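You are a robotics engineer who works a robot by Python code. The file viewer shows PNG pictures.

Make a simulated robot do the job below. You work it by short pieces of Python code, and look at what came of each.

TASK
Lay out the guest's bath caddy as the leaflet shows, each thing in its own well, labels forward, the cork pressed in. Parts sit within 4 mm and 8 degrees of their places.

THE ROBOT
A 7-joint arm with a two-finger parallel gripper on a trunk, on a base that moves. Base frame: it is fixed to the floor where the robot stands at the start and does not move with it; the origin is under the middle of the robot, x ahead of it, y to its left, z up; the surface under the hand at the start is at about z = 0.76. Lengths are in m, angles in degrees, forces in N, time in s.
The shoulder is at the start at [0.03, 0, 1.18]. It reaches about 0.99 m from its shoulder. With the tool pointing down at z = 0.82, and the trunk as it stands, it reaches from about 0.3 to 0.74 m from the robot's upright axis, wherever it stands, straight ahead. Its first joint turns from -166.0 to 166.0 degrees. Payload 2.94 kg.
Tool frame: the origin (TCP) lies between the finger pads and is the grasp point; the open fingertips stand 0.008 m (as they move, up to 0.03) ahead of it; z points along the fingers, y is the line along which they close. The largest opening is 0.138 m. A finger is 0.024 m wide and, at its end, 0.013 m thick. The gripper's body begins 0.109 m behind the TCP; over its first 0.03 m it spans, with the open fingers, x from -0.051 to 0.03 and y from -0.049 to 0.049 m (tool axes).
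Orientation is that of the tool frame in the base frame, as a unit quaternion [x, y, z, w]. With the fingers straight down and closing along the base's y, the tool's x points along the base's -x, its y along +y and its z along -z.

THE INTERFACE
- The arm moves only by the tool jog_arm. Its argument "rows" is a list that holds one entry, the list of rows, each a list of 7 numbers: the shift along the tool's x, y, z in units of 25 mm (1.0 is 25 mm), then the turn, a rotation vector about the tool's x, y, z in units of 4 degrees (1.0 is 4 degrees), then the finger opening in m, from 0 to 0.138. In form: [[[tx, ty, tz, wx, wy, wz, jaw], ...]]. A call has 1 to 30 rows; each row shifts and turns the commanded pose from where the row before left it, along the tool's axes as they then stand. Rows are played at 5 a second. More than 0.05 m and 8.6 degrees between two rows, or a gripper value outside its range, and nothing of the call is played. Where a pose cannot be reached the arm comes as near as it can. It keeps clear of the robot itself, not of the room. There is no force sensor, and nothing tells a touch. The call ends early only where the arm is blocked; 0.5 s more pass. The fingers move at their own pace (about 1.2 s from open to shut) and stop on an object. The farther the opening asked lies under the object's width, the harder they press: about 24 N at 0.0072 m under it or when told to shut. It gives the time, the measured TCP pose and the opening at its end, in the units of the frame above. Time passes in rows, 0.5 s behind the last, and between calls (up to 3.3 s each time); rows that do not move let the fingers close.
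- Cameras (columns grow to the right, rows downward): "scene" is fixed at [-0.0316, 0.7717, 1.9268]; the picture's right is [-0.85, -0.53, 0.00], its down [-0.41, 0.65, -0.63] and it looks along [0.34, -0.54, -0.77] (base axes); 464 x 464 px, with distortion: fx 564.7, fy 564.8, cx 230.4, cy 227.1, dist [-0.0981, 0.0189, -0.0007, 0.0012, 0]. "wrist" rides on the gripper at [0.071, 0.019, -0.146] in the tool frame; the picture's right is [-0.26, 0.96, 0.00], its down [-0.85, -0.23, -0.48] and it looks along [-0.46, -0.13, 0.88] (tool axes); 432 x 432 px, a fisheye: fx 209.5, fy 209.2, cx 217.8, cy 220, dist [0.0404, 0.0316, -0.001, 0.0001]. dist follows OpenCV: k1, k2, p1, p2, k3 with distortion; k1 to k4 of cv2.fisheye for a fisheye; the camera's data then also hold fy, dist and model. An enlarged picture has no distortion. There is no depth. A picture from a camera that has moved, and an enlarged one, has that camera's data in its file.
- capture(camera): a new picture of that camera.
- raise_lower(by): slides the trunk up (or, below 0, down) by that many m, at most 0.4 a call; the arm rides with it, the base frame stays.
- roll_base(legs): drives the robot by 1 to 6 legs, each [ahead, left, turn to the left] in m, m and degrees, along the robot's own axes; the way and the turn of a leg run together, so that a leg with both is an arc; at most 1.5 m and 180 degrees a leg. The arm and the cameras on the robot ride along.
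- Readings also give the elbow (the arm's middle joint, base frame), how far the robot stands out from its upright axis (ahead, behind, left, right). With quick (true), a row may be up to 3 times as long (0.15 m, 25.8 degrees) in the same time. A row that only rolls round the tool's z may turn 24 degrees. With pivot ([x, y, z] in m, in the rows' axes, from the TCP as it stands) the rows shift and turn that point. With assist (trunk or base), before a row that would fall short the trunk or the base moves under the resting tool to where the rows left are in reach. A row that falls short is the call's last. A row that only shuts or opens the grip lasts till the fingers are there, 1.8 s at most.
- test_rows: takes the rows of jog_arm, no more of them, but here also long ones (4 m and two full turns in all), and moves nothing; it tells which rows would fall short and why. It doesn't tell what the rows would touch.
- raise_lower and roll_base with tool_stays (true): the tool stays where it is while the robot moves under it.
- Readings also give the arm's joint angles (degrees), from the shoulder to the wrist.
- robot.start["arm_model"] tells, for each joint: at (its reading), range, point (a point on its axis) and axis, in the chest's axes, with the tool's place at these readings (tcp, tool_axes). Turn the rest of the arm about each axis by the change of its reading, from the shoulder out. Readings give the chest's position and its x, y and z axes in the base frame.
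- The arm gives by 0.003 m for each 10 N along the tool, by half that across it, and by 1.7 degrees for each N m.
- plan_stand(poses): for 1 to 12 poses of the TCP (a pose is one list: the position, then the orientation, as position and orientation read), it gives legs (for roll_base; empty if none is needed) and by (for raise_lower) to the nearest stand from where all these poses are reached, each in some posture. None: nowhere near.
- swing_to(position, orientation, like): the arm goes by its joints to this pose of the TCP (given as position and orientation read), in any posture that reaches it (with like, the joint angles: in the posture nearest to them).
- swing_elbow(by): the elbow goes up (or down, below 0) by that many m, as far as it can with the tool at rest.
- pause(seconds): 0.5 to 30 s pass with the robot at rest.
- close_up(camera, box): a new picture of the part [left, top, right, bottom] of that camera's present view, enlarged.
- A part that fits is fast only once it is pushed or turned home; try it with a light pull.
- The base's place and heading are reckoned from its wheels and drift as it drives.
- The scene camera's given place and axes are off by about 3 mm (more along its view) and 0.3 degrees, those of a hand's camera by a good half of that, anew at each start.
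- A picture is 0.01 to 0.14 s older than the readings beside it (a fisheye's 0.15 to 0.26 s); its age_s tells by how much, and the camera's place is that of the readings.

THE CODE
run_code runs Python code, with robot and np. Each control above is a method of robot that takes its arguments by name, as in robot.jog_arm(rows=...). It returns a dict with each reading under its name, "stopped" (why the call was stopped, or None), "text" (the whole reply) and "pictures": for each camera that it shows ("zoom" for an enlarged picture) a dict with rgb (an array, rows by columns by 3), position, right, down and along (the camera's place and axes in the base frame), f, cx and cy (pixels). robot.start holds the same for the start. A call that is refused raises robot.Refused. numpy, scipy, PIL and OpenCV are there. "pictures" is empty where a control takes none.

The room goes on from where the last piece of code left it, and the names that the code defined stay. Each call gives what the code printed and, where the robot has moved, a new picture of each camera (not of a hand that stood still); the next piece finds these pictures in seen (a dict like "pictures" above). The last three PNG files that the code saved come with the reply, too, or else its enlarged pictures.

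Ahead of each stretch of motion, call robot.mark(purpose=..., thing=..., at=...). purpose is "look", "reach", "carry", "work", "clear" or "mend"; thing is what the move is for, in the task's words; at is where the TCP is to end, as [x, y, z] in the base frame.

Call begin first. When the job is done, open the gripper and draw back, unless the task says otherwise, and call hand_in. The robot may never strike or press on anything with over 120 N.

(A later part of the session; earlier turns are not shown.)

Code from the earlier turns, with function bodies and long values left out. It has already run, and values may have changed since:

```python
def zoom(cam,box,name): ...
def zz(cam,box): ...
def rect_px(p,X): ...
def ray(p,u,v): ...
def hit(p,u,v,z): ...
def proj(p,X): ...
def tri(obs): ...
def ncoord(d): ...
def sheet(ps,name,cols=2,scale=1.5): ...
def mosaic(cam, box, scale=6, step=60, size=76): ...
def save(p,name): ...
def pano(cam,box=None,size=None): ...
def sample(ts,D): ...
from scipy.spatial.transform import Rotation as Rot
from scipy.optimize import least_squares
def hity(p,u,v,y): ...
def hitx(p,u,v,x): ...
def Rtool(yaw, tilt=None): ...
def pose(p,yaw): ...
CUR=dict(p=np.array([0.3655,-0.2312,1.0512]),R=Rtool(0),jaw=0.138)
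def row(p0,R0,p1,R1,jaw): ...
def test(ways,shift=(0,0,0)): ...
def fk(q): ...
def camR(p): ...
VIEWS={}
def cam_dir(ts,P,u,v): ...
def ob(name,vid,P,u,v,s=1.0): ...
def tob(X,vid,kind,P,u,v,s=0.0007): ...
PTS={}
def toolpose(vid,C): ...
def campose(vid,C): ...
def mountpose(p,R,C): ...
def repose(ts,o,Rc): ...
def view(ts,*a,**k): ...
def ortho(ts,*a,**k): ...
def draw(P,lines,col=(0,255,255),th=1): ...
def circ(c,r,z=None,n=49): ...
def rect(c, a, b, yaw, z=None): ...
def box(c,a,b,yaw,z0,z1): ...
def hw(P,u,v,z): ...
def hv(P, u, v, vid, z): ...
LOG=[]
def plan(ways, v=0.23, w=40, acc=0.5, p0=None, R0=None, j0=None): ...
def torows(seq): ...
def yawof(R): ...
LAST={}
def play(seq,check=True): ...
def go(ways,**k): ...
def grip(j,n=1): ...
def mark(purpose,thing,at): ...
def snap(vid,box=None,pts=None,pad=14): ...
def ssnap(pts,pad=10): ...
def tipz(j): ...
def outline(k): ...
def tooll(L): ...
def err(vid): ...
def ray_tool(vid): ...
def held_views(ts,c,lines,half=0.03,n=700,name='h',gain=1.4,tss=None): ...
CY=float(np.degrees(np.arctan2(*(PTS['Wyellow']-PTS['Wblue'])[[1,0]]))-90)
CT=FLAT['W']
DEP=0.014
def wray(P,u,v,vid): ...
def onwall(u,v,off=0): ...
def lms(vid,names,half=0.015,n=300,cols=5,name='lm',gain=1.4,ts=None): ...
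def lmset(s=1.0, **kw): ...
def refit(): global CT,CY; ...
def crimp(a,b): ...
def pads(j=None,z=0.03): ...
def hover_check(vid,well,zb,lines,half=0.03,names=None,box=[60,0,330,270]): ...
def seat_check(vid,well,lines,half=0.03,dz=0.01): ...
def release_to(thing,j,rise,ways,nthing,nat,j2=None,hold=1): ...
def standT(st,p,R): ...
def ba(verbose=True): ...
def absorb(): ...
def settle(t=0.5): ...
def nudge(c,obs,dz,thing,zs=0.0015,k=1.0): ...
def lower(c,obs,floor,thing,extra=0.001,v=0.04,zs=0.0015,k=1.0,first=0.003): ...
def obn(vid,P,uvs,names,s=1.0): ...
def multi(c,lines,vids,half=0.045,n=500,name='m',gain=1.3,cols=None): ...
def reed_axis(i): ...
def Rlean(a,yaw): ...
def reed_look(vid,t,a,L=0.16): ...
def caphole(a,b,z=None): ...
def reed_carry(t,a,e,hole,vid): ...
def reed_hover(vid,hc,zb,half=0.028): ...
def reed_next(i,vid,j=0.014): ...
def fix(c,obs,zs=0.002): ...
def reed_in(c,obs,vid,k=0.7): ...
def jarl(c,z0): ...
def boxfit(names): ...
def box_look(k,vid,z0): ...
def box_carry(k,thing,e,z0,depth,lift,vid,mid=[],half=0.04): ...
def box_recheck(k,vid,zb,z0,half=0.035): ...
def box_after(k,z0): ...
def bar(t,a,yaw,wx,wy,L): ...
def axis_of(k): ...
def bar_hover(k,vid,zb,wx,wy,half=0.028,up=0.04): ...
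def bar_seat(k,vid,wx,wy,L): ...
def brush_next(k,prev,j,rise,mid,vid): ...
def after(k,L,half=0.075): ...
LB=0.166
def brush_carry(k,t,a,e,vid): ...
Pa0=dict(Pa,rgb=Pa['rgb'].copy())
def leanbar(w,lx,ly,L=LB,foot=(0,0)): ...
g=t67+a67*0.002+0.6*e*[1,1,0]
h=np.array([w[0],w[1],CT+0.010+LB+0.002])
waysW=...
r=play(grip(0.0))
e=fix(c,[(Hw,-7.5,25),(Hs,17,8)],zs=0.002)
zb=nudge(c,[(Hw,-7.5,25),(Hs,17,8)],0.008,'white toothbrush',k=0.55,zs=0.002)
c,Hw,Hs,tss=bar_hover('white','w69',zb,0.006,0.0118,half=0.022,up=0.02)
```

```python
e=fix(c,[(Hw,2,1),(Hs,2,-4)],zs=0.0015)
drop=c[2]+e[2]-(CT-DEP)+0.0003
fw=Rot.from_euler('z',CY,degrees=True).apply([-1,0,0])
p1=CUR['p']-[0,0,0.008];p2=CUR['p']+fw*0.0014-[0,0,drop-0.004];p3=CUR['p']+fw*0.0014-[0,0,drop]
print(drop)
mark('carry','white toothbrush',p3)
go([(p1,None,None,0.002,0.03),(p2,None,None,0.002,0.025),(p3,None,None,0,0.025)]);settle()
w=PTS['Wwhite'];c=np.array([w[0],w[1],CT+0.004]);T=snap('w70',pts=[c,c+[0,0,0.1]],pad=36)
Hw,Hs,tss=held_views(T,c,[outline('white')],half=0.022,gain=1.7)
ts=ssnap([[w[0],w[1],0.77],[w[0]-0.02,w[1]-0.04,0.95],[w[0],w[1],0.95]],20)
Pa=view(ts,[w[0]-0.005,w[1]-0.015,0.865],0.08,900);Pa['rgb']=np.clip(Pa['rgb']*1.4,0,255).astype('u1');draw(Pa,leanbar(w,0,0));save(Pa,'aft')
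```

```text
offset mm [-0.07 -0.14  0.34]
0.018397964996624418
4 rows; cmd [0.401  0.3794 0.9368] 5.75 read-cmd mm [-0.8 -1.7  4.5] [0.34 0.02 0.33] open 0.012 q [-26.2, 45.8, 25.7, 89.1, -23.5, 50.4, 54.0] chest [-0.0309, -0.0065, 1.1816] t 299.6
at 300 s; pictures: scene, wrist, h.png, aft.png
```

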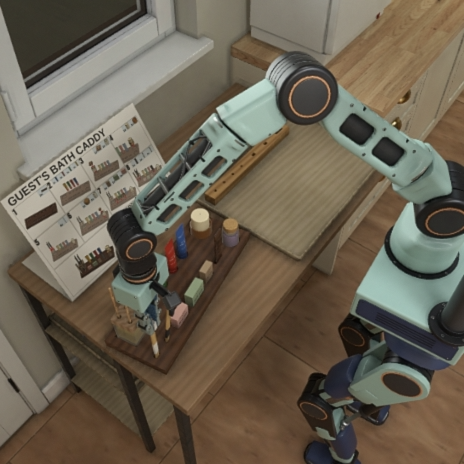

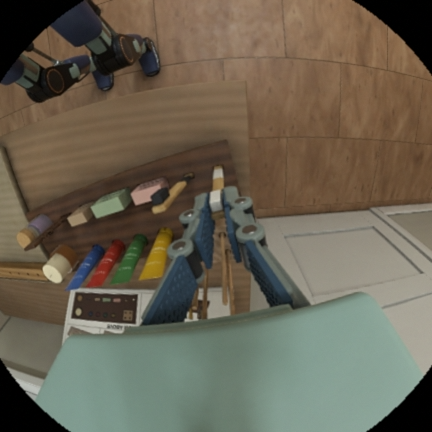

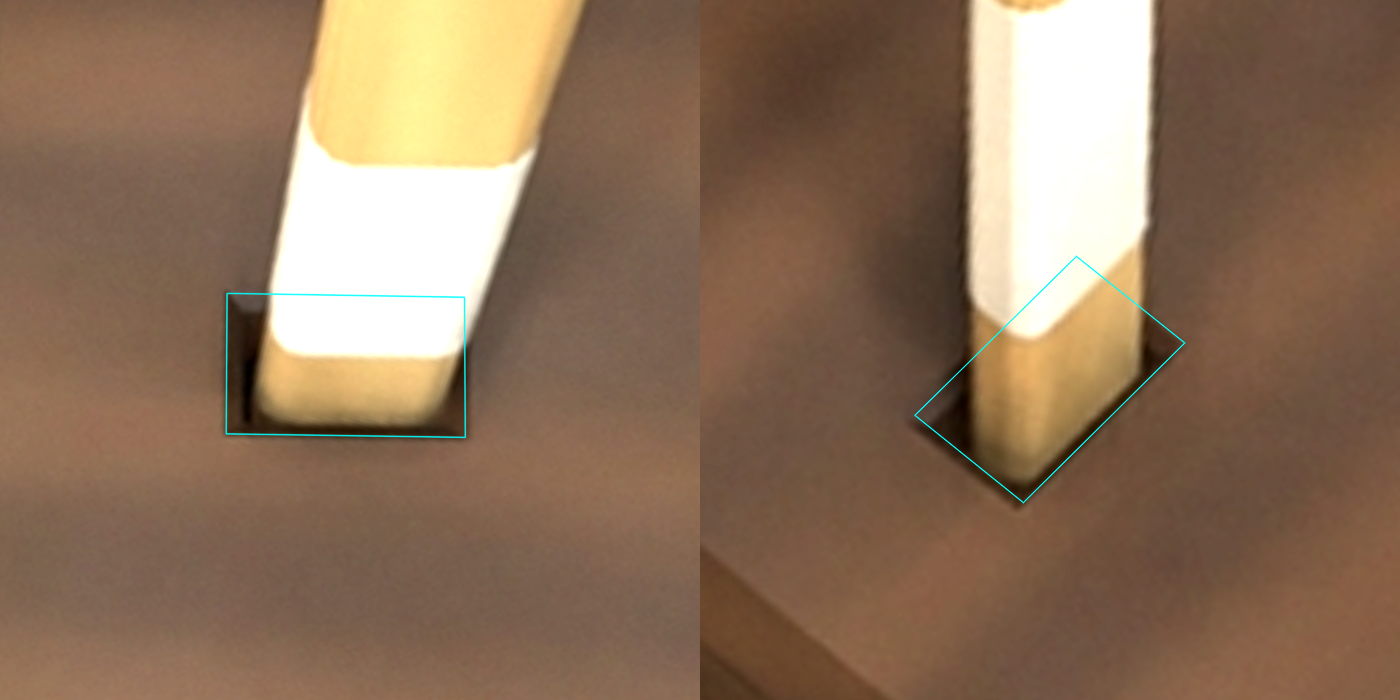

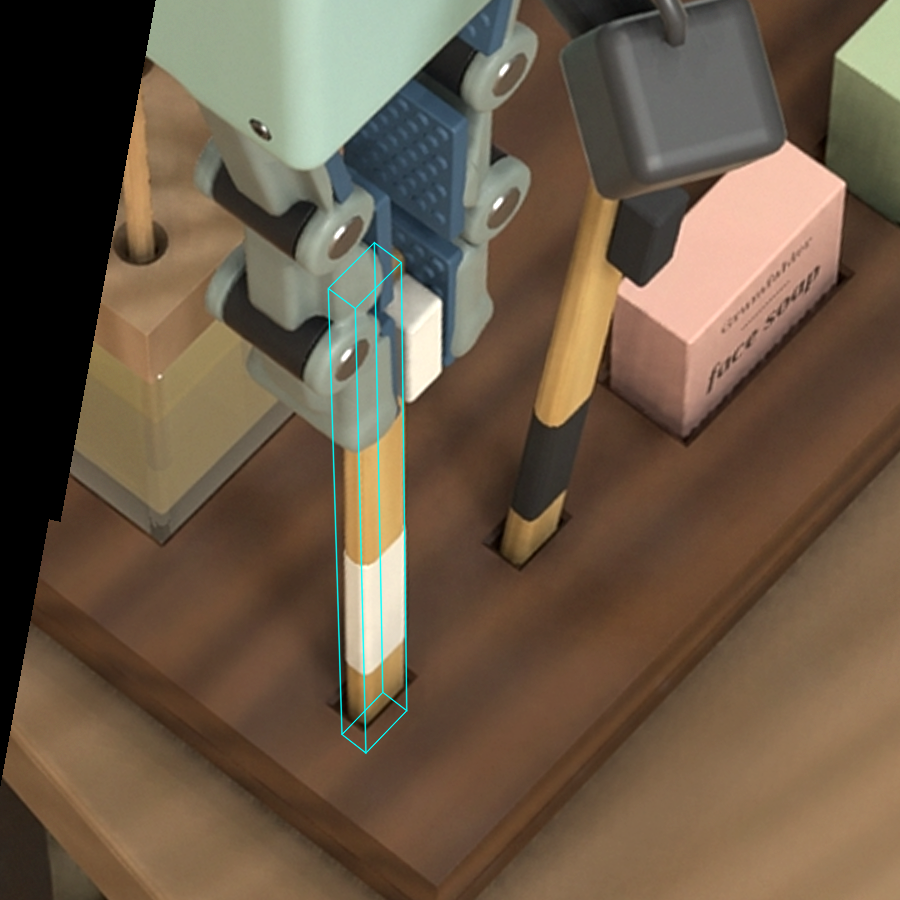

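```python
print(LAST['text'][:600])
for L_ in LOG[-12:]: print(np.round(L_[0],4),np.round((np.array(L_[2]['position'])-L_[0])*1e3,1),L_[2]['opening'],L_[2]['clock'])
print(np.round((np.array(LAST['position'])-CUR['p'])*1e3,1), np.round((np.array(VIEWS['w69']['read']['position'])-VIEWS['w69']['p'])*1e3,1), np.round((np.array(VIEWS['w66']['read']['position'])-VIEWS['w66']['p'])*1e3,1))
wb=PTS['Wblack']
Pw=view(T,[wb[0]-0.008,wb[1],0.87],0.07,900,up=-CUR['R'].apply([1,0,0]))
T2_=snap('w70b',pts=[[wb[0],wb[1],0.77],[wb[0]-0.035,wb[1],0.95],[w[0],w[1],0.77]],pad=14)
Pw=view(T2_,[wb[0]-0.008,wb[1],0.89],0.06,900,up=-CUR['R'].apply([1,0,0]));Pw['rgb']=np.clip(Pw['rgb']*1.3,0,255).astype('u1');draw(Pw,leanbar(wb,-7,0,foot=(0.001,0)));save(Pw,'aft')
```

```text
clock: 300.1
position: [0.4003, 0.3775, 0.9413]
orientation: [-0.053, 0.999, 0.003, 0.0]
opening: 0.012
joint angles: [-26.1, 45.7, 25.7, 89.2, -23.4, 50.4, 53.9]
elbow: [0.2436, 0.1286, 1.4079]
trunk travel left (down, up): [-0.401, 0.052]
robot x, y, heading: [-0.0268, -0.0047, -0.2]
stands out: [0.482, 0.283, 0.433, 0.283]
chest position: [-0.0308, -0.0065, 1.1815]
chest axes: [[1.0, -0.0003, 0.0003], [0.0003, 1.0, 0.0003], [-0.0003, -0.0003, 1.0]]
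[ 0.5368 -0.2769  0.9346] [ 3.7 -1.4 -0.5] 0.0267 272.5
[ 0.5368 -0.2769  0.9346] [ 3.6 -1.7 -0.6] 0.0119 273.7
[0.4058 0.3349 0.9632] [ 1.2 -1.9  2. ] 0.0119 278.7
[0.4036 0.3348 0.9572] [-0.7 -1.1  2.6] 0.0119 280.5
[0.4038 0.3346 0.9376] [-0.2  0.   2.9] 0.0119 282.0
[0.4038 0.3346 0.9376] [ 0.3 -1.   1.7] 0.024 283.4
[ 0.5313 -0.3367  0.9799] [ 3.8 -2.7 -1.2] 0.0318 287.7
[ 0.5327 -0.3359  0.935 ] [ 3.5 -1.8 -0.9] 0.027 289.4
[ 0.5327 -0.3359  0.935 ] [ 3.5 -1.9 -1.3] 0.012 290.6
[0.4013 0.3797 0.9632] [-2.2 -0.3  1.2] 0.012 296.3
[0.4024 0.3795 0.9552] [ 0.2 -0.9  1. ] 0.012 298.1
[0.401  0.3794 0.9368] [-0.8 -1.7  4.5] 0.012 299.6
[-0.7 -1.9  4.5] [ 0.2 -0.9  1.1] [-0.1  0.2  2.9]
at 300 s; pictures: aft.png
```

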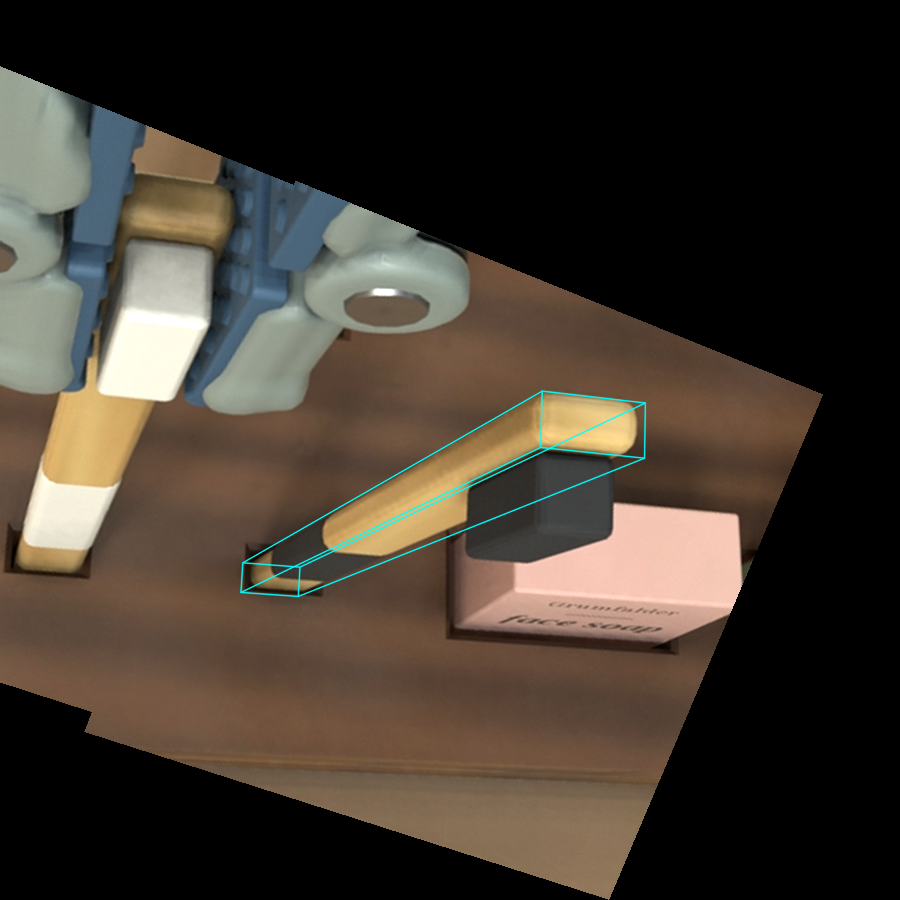

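```python
wb=PTS['Wblack'];Rz=Rot.from_euler('z',CY,degrees=True)
ab=Rz.apply([np.tan(np.radians(-7)),0,1]);ab/=np.linalg.norm(ab)
fb=np.array([wb[0],wb[1],CT-DEP])+Rz.apply([0.001,0,0]);tb_=fb+ab*LB
Rr=Rlean(ab,CY);p=CUR['p'].copy();tgt=tb_+ab*0.045
print(tb_,tgt)
mark('clear','white toothbrush',p+[0,0,0.05])
play(grip(0.022,1))
mark('mend','black toothbrush',tb_+ab*0.009)
go([(p+[0,0,0.056],None,0.022,0.012,0.1),(tgt+ab*0.008,Rr,0.026,0.01,0.1),(tgt,Rr,0.026,0,0.1)]);settle(1.0)
T=snap('w71',pts=[tb_,fb,PTS['Wwhite'],PTS['Wwhite']+[0,0,0.155]],pad=28)
Hw,Hs,tss=held_views(T,tb_-ab*0.01,bar(tb_,ab,CY,0.006,0.0118,LB)+pads()+leanbar(PTS['Wwhite'],0,0),half=0.06,n=800,gain=1.2)
w=PTS['Wwhite']
ts=ssnap([[w[0],w[1],0.77],[w[0]-0.02,w[1]-0.04,0.95],[w[0],w[1],0.95]],20)
Pa=view(ts,[w[0]-0.005,w[1]-0.015,0.865],0.08,900);Pa['rgb']=np.clip(Pa['rgb']*1.4,0,255).astype('u1');draw(Pa,leanbar(w,0,0));save(Pa,'aft')
```

```text
[0.3867 0.333  0.936 ] [0.3812 0.3324 0.9806]
1 rows; cmd [0.401  0.3794 0.9368] 5.75 read-cmd mm [-1.7 -1.7  0.7] [0.34 0.02 0.33] open 0.0219 q [-26.1, 45.9, 25.7, 89.3, -23.5, 50.1, 54.0] chest [-0.0305, -0.0063, 1.1814] t 300.7
7 rows; cmd [0.3812 0.3324 0.9806] 5.75 read-cmd mm [-1.  -3.6  1.3] [ 0.09 -0.11  0.46] open 0.0259 q [-23.9, 32.3, 25.4, 105.2, -26.8, 42.5, 58.4] chest [-0.0306, -0.0064, 1.1814] t 302.8
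at 304 s; pictures: scene, wrist, h.png, aft.png
```

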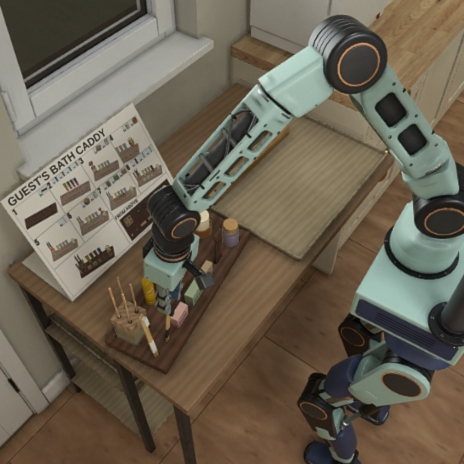

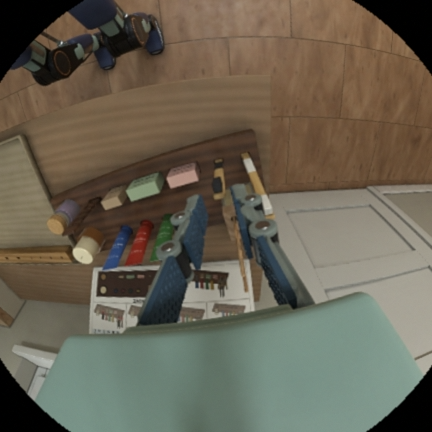

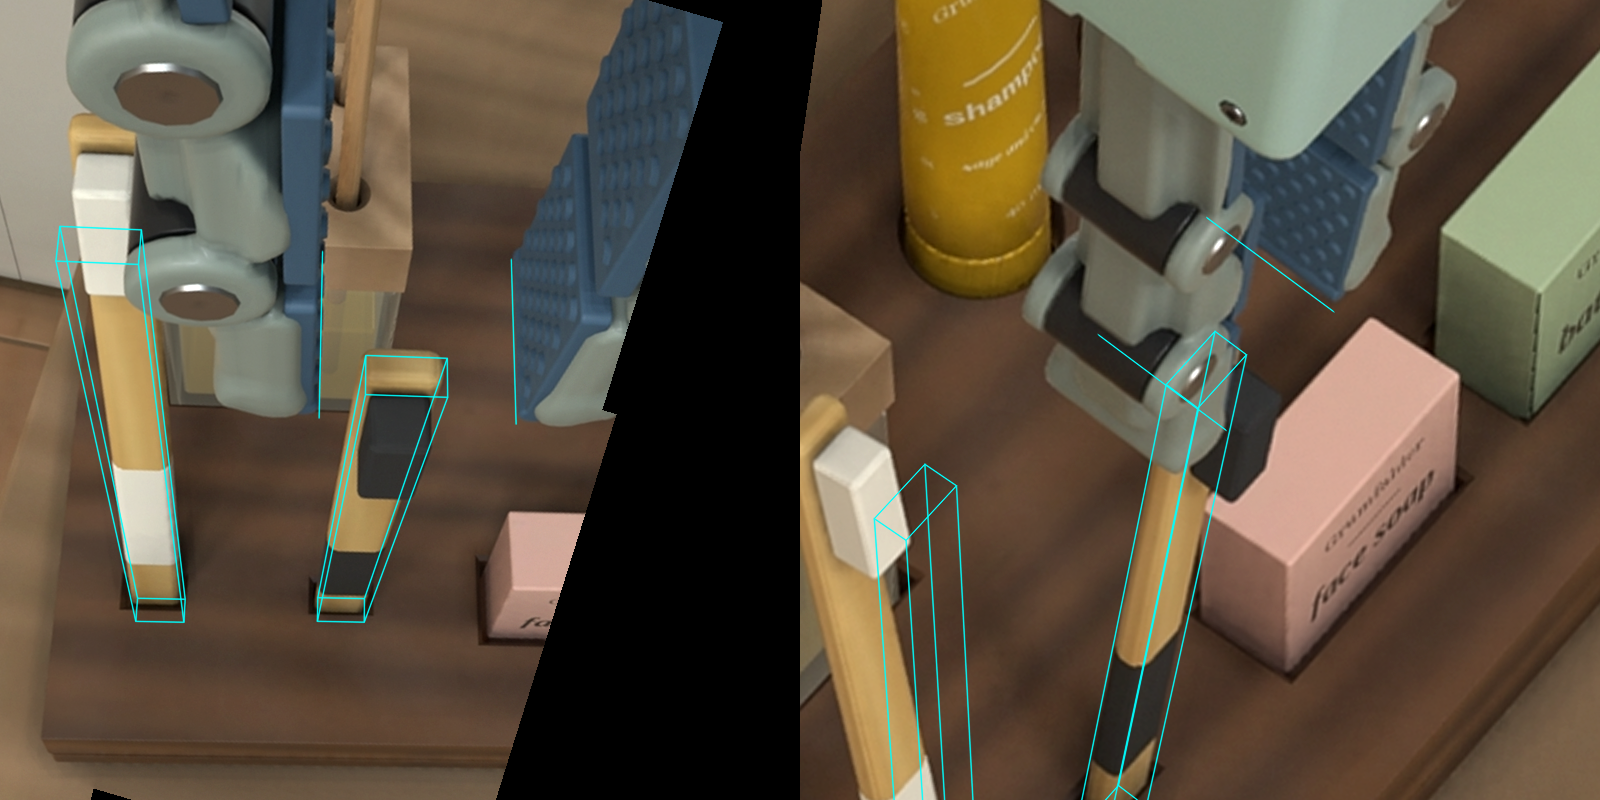

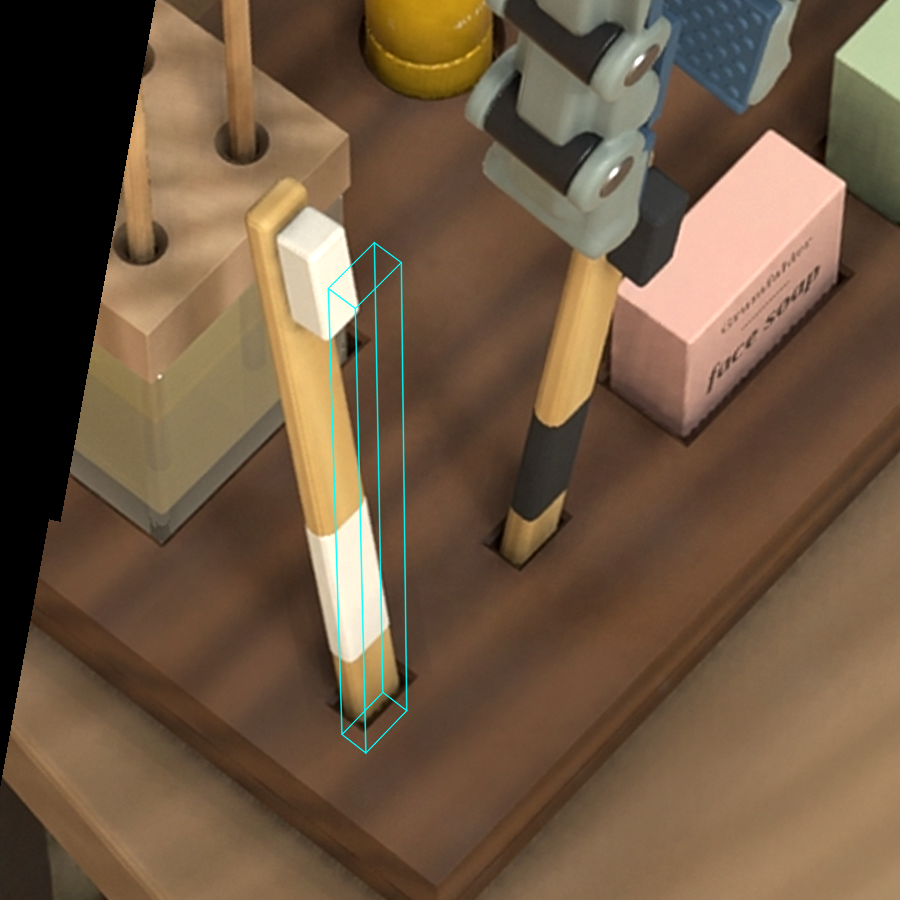

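```python
def leanfit(w,obs):
    # obs: (view,u,v) of the middle of the brush's top face
    def top(x):
        ax=Rz.apply([np.tan(np.radians(x[0])),np.tan(np.radians(x[1])),1]);ax/=np.linalg.norm(ax)
        return np.array([w[0],w[1],CT-0.007])+ax*(LB-0.007+x[2]*1e-3)
    def res(x): return np.r_[np.concatenate([proj(P,top(x))[0]-[u,v] for P,u,v in obs]),x[2]*2]
    s=least_squares(res,[0,0,0]);print('lean x,y deg, dz mm',np.round(s.x,2),'res',np.round(s.fun,1),'top',np.round(top(s.x),4));return s.x,top(s.x)
w=PTS['Wwhite']
xw,tw_=leanfit(w,[(Pa,276,204),(Hw,104,131)])
xb,tbb=leanfit(wb,[(Pa0,513,223),(Hw,403,370),(Pw,588,424)])
Pq=view(ts,[w[0]+0.01,w[1],0.865],0.07,900);Pq['rgb']=np.clip(Pq['rgb']*1.4,0,255).astype('u1');draw(Pq,leanbar(w,xw[0],xw[1],foot=(-0.0009,0)))
Pr=view(T,[w[0]+0.01,w[1],0.885],0.065,900,up=-CUR['R'].apply([1,0,0]));Pr['rgb']=np.clip(Pr['rgb']*1.2,0,255).astype('u1');draw(Pr,leanbar(w,xw[0],xw[1],foot=(-0.0009,0)))
sheet([Pr,Pq],'aft',2,1)
print(np.round((np.array(LAST['position'])-CUR['p'])*1e3,1))
```

```text
lean x,y deg, dz mm [7.03 0.12 2.38] res [-1.3  3.1  2.6 -0.4  4.8] top [0.4209 0.382  0.9384]
lean x,y deg, dz mm [-6.93  0.21  0.98] res [-2.3  5.1 -0.2  2.6  4.1 -2.7  2. ] top [0.3865 0.3336 0.937 ]
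[-0.9 -3.3  1.3]
at 304 s; pictures: aft.png
```

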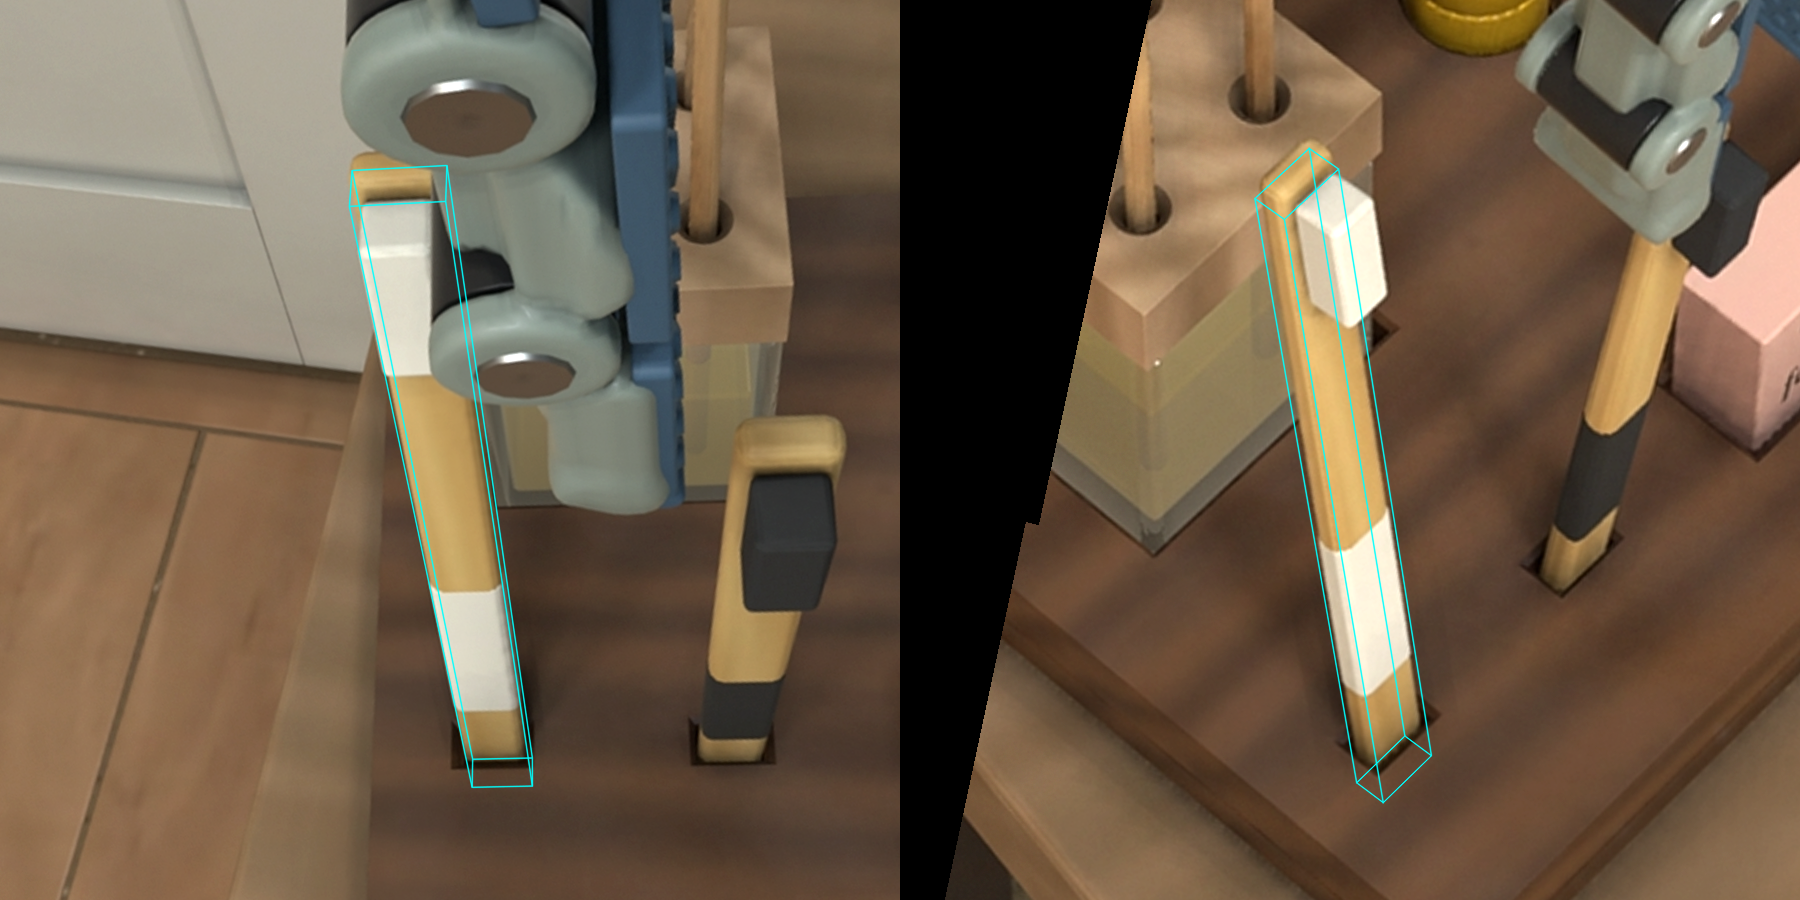

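```python
def axl(deg):
    v=Rz.apply([np.tan(np.radians(deg)),0,1]);return v/np.linalg.norm(v)
gb=tb_+ab*0.009+[0.0005,0.0006,0]
mark('mend','black toothbrush',gb)
go([(gb,None,0.026,0,0.07)]);settle()
r=play(grip(0.008));assert 0.009<r['opening']<0.014
T=snap('w72',pts=[tb_,fb],pad=28)
Hw,Hs,tss=held_views(T,tb_-ab*0.03,bar(tb_,ab,CY,0.006,0.0118,LB)+pads(),half=0.06,n=800,gain=1.2)
Pv=np.array([wb[0],wb[1],CT-0.001])+Rz.apply([-0.0008,0,0]);s_=(gb-Pv)@ab
print(s_,(gb-Pv-ab*s_)*1e3)
```

```text
4 rows; cmd [0.3861 0.3335 0.9449] 5.75 read-cmd mm [-1.6  0.   3.1] [-0.03 -0.    0.45] open 0.0259 q [-25.6, 36.3, 23.0, 104.8, -29.0, 39.0, 60.1] chest [-0.0305, -0.0063, 1.1814] t 304.9
1 rows; cmd [0.3861 0.3335 0.9449] 5.75 read-cmd mm [-1.5 -0.1  3.3] [ 0.09 -0.11  0.46] open 0.0119 q [-25.6, 36.3, 23.1, 104.9, -28.9, 39.0, 60.0] chest [-0.0305, -0.0063, 1.1814] t 306.3
0.16180958573504883 [0.6915 0.6193 0.0921]
at 306 s; pictures: scene, wrist, h.png
```

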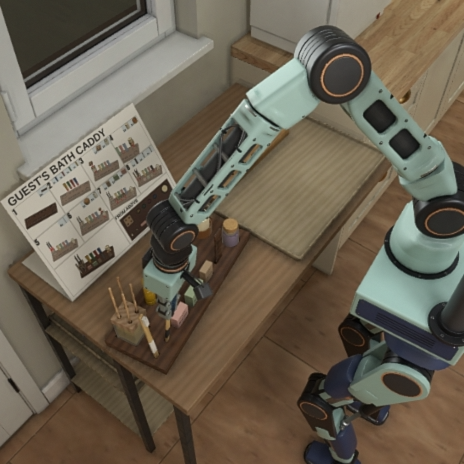

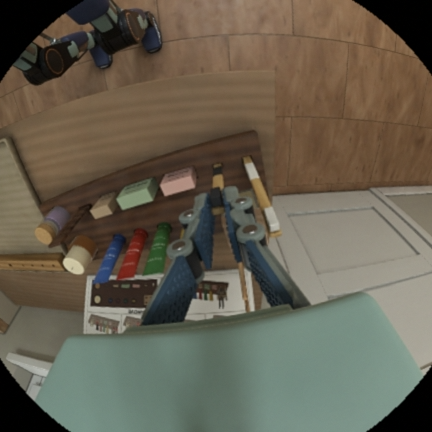

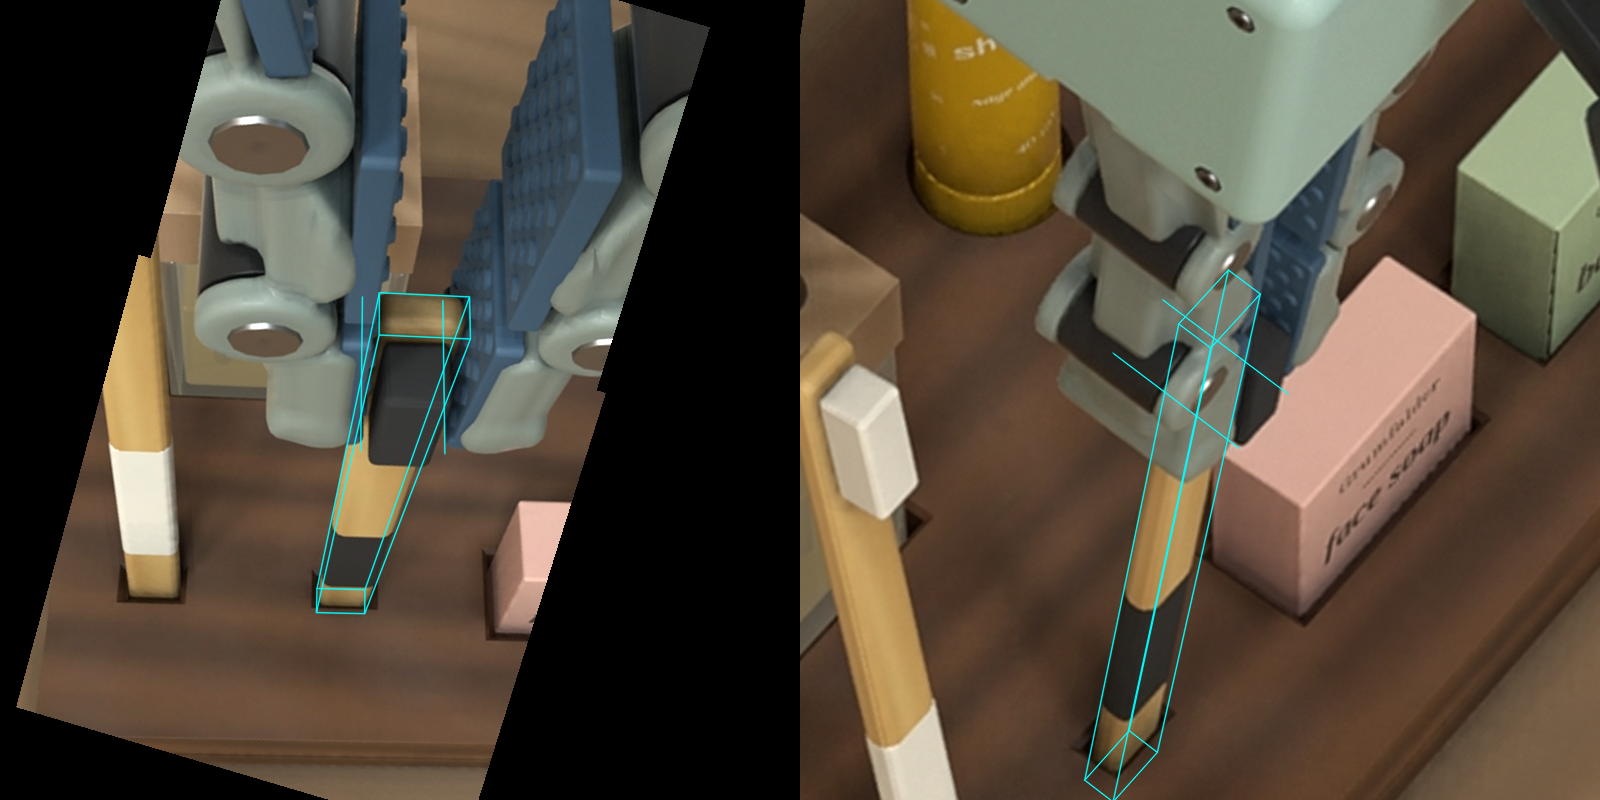

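```python
off=gb-Pv-ab*s_
pm=Pv+axl(-5.0)*s_+off+[-0.0005,0,0.003];pe=Pv+axl(-1.6)*s_+off+[-0.0013,0.0003,0.002]
mark('mend','black toothbrush',pe)
go([(pm,Rlean(axl(-4.8),CY),None,0.004,0.03),(pe,Rlean(axl(-0.8),CY),None,0,0.03)]);settle(0.8)
print(np.round((np.array(LAST['position'])-CUR['p'])*1e3,1))
def upright_check(k,vid,lean=-1.5):
    w=PTS['W'+k];c=np.array([w[0],w[1],CT+0.004]);T=snap(vid,pts=[c,c+[0,0,0.16]],pad=36)
    Hw,Hs,tss=held_views(T,c,[outline(k)],half=0.022,gain=1.7)
    ts=ssnap([[w[0],w[1],0.77],[w[0],w[1],0.95]],22)
    Pa=view(ts,[w[0],w[1],0.86],0.06,900);Pa['rgb']=np.clip(Pa['rgb']*1.4,0,255).astype('u1');draw(Pa,leanbar(w,lean,0,foot=(-0.0005,0)))
    Pr=view(T,[w[0],w[1],0.885],0.06,900,up=-CUR['R'].apply([1,0,0]));Pr['rgb']=np.clip(Pr['rgb']*1.2,0,255).astype('u1');draw(Pr,leanbar(w,lean,0,foot=(-0.0005,0)))
    sheet([Pr,Pa],'aft',2,1);return Pr,Pa
Pr,Pa=upright_check('black','w73')
```

```text
7 rows; cmd [0.3999 0.3353 0.9481] 5.75 read-cmd mm [-1.1 -1.3  1.5] [ 0.08 -0.23  0.33] open 0.0119 q [-21.3, 40.7, 26.4, 97.2, -24.1, 46.9, 52.5] chest [-0.0306, -0.0064, 1.1814] t 308.1
[-1.2 -1.2  1.4]
at 309 s; pictures: scene, wrist, h.png, aft.png
```

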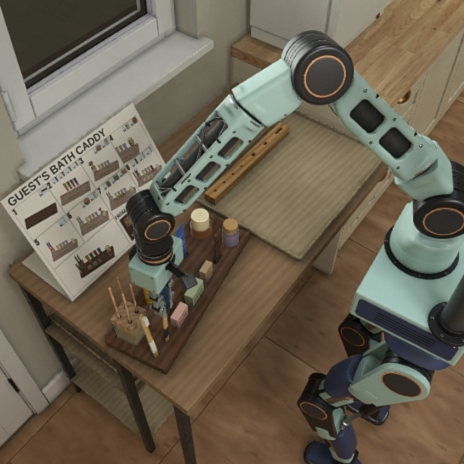

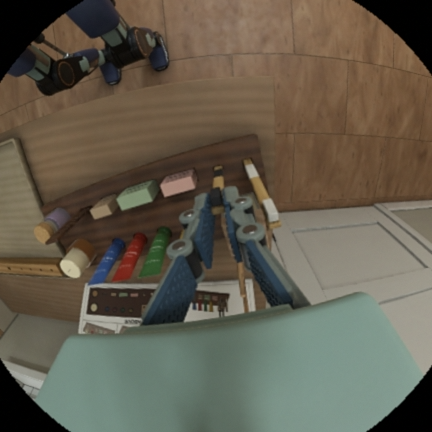

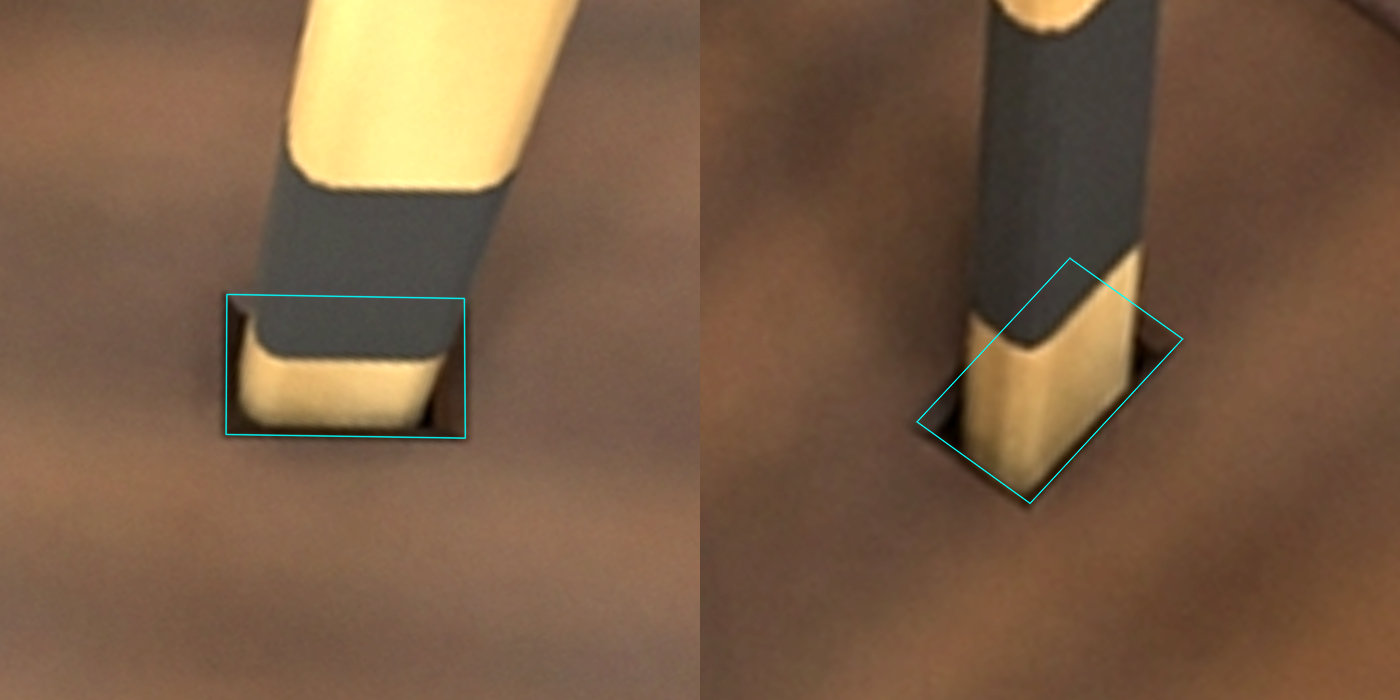

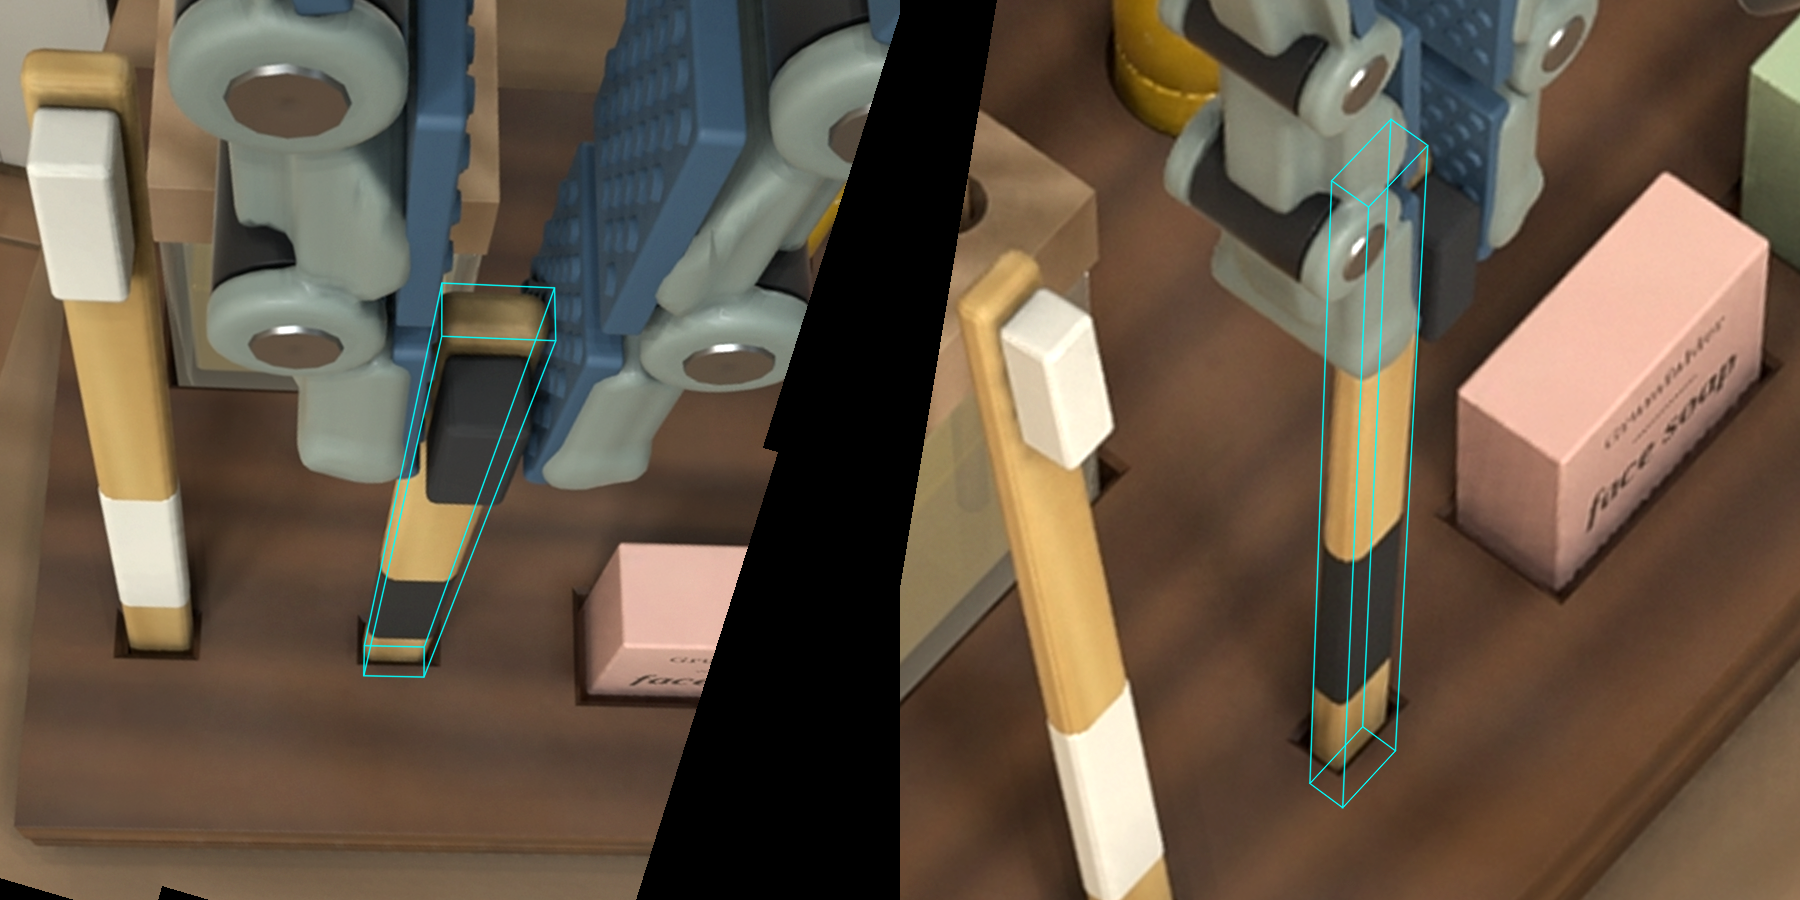

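```python
p=CUR['p'].copy()
mark('clear','black toothbrush',p+[0,0,0.04])
play(grip(0.0113)+grip(0.0146)+grip(0.022))
Pr,Pa=upright_check('black','w74')
```

```text
3 rows; cmd [0.3999 0.3353 0.9481] 5.75 read-cmd mm [-1.2 -1.2  1.4] [ 0.08 -0.23  0.33] open 0.0214 q [-21.4, 40.7, 26.3, 97.2, -24.1, 46.9, 52.5] chest [-0.0305, -0.0063, 1.1814] t 309.9
at 310 s; pictures: scene, wrist, h.png, aft.png
```

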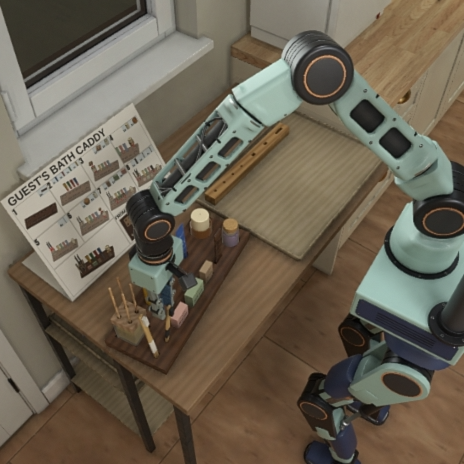

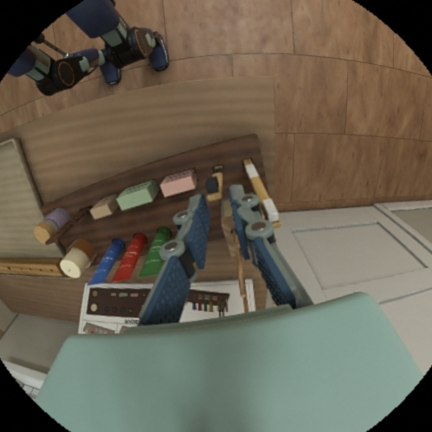

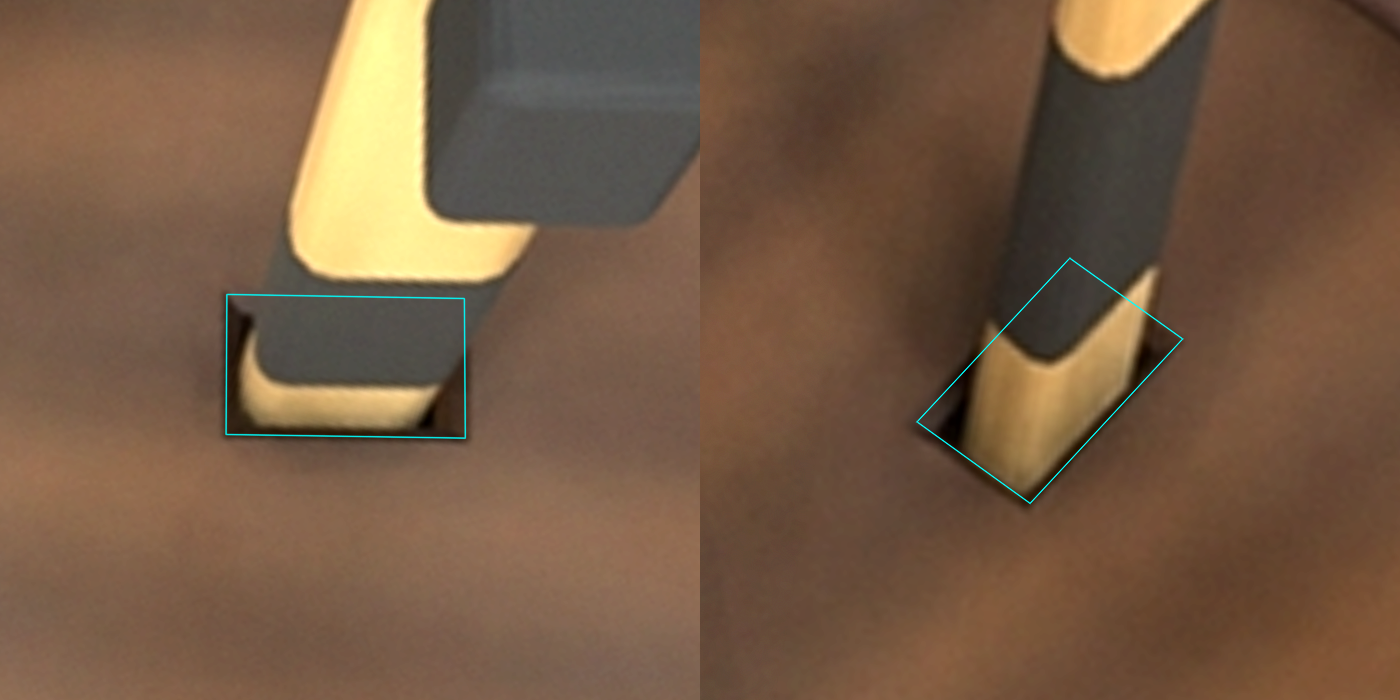

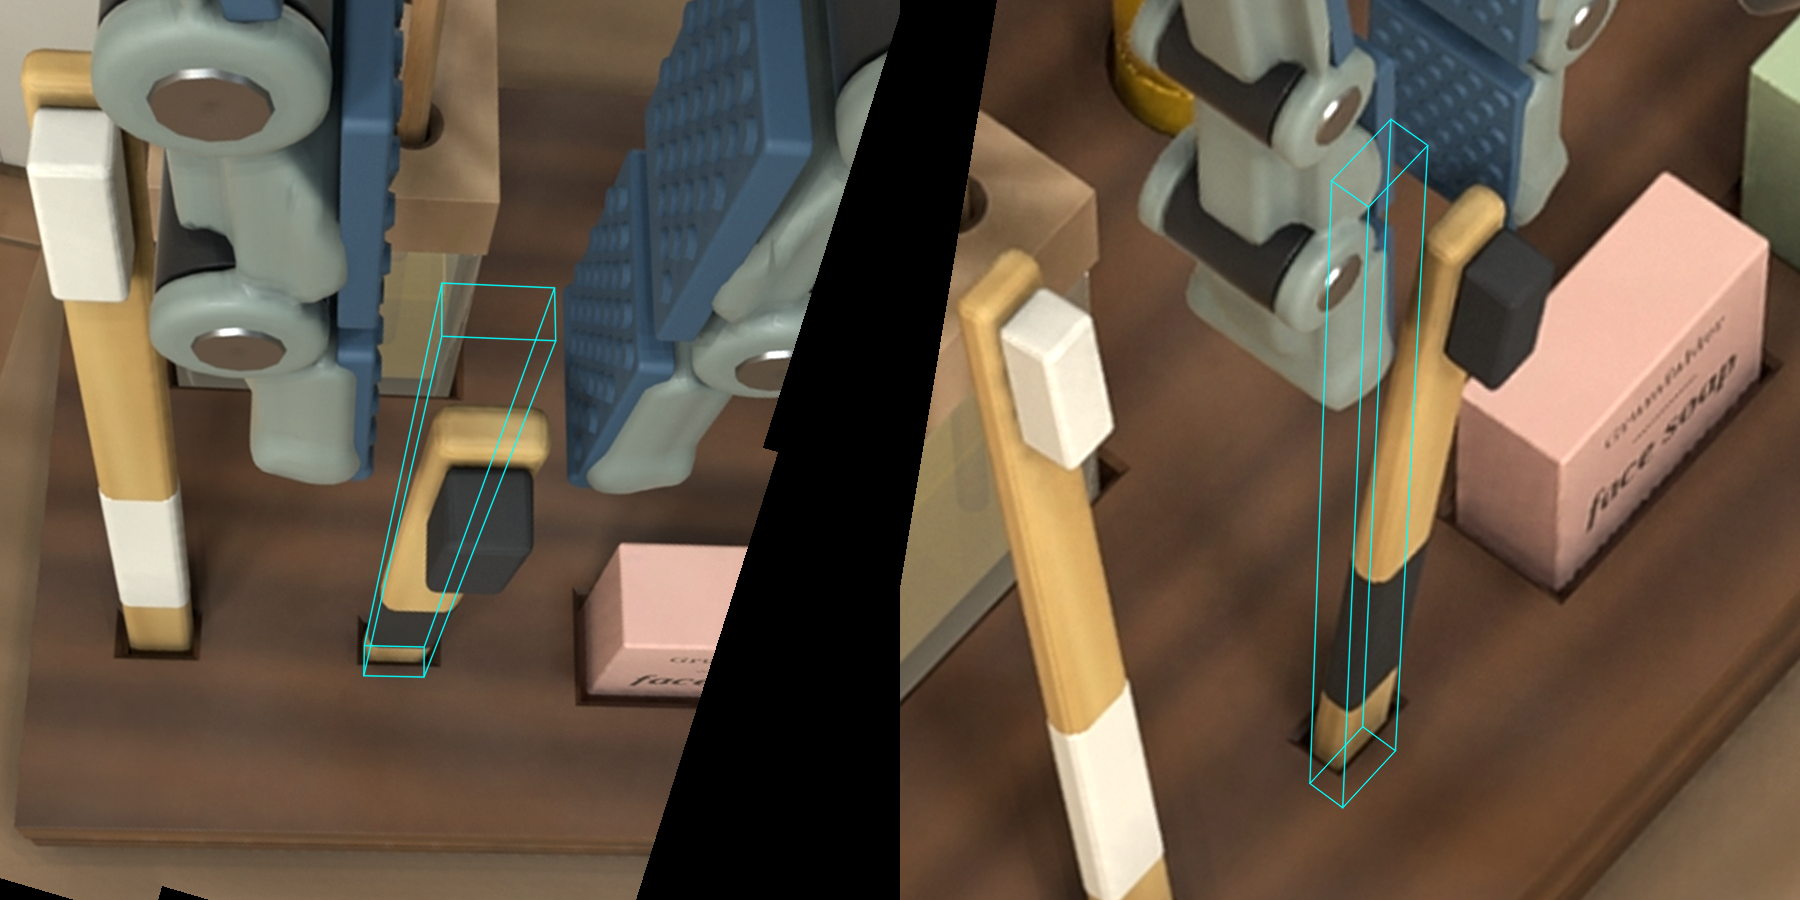

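```python
Pr74,Pa74=Pr,Pa
Pr,Pa=upright_check('black','w75',lean=-7)
x74,_=leanfit(wb,[(Pr74,490,432),(Pa74,1467-900,221)])
```

```text
lean x,y deg, dz mm [-6.79  0.32  2.48] res [ 2.7  1.9 -4.1  1.3  5. ] top [0.3867 0.3339 0.9386]
at 310 s; pictures: h.png, aft.png
```

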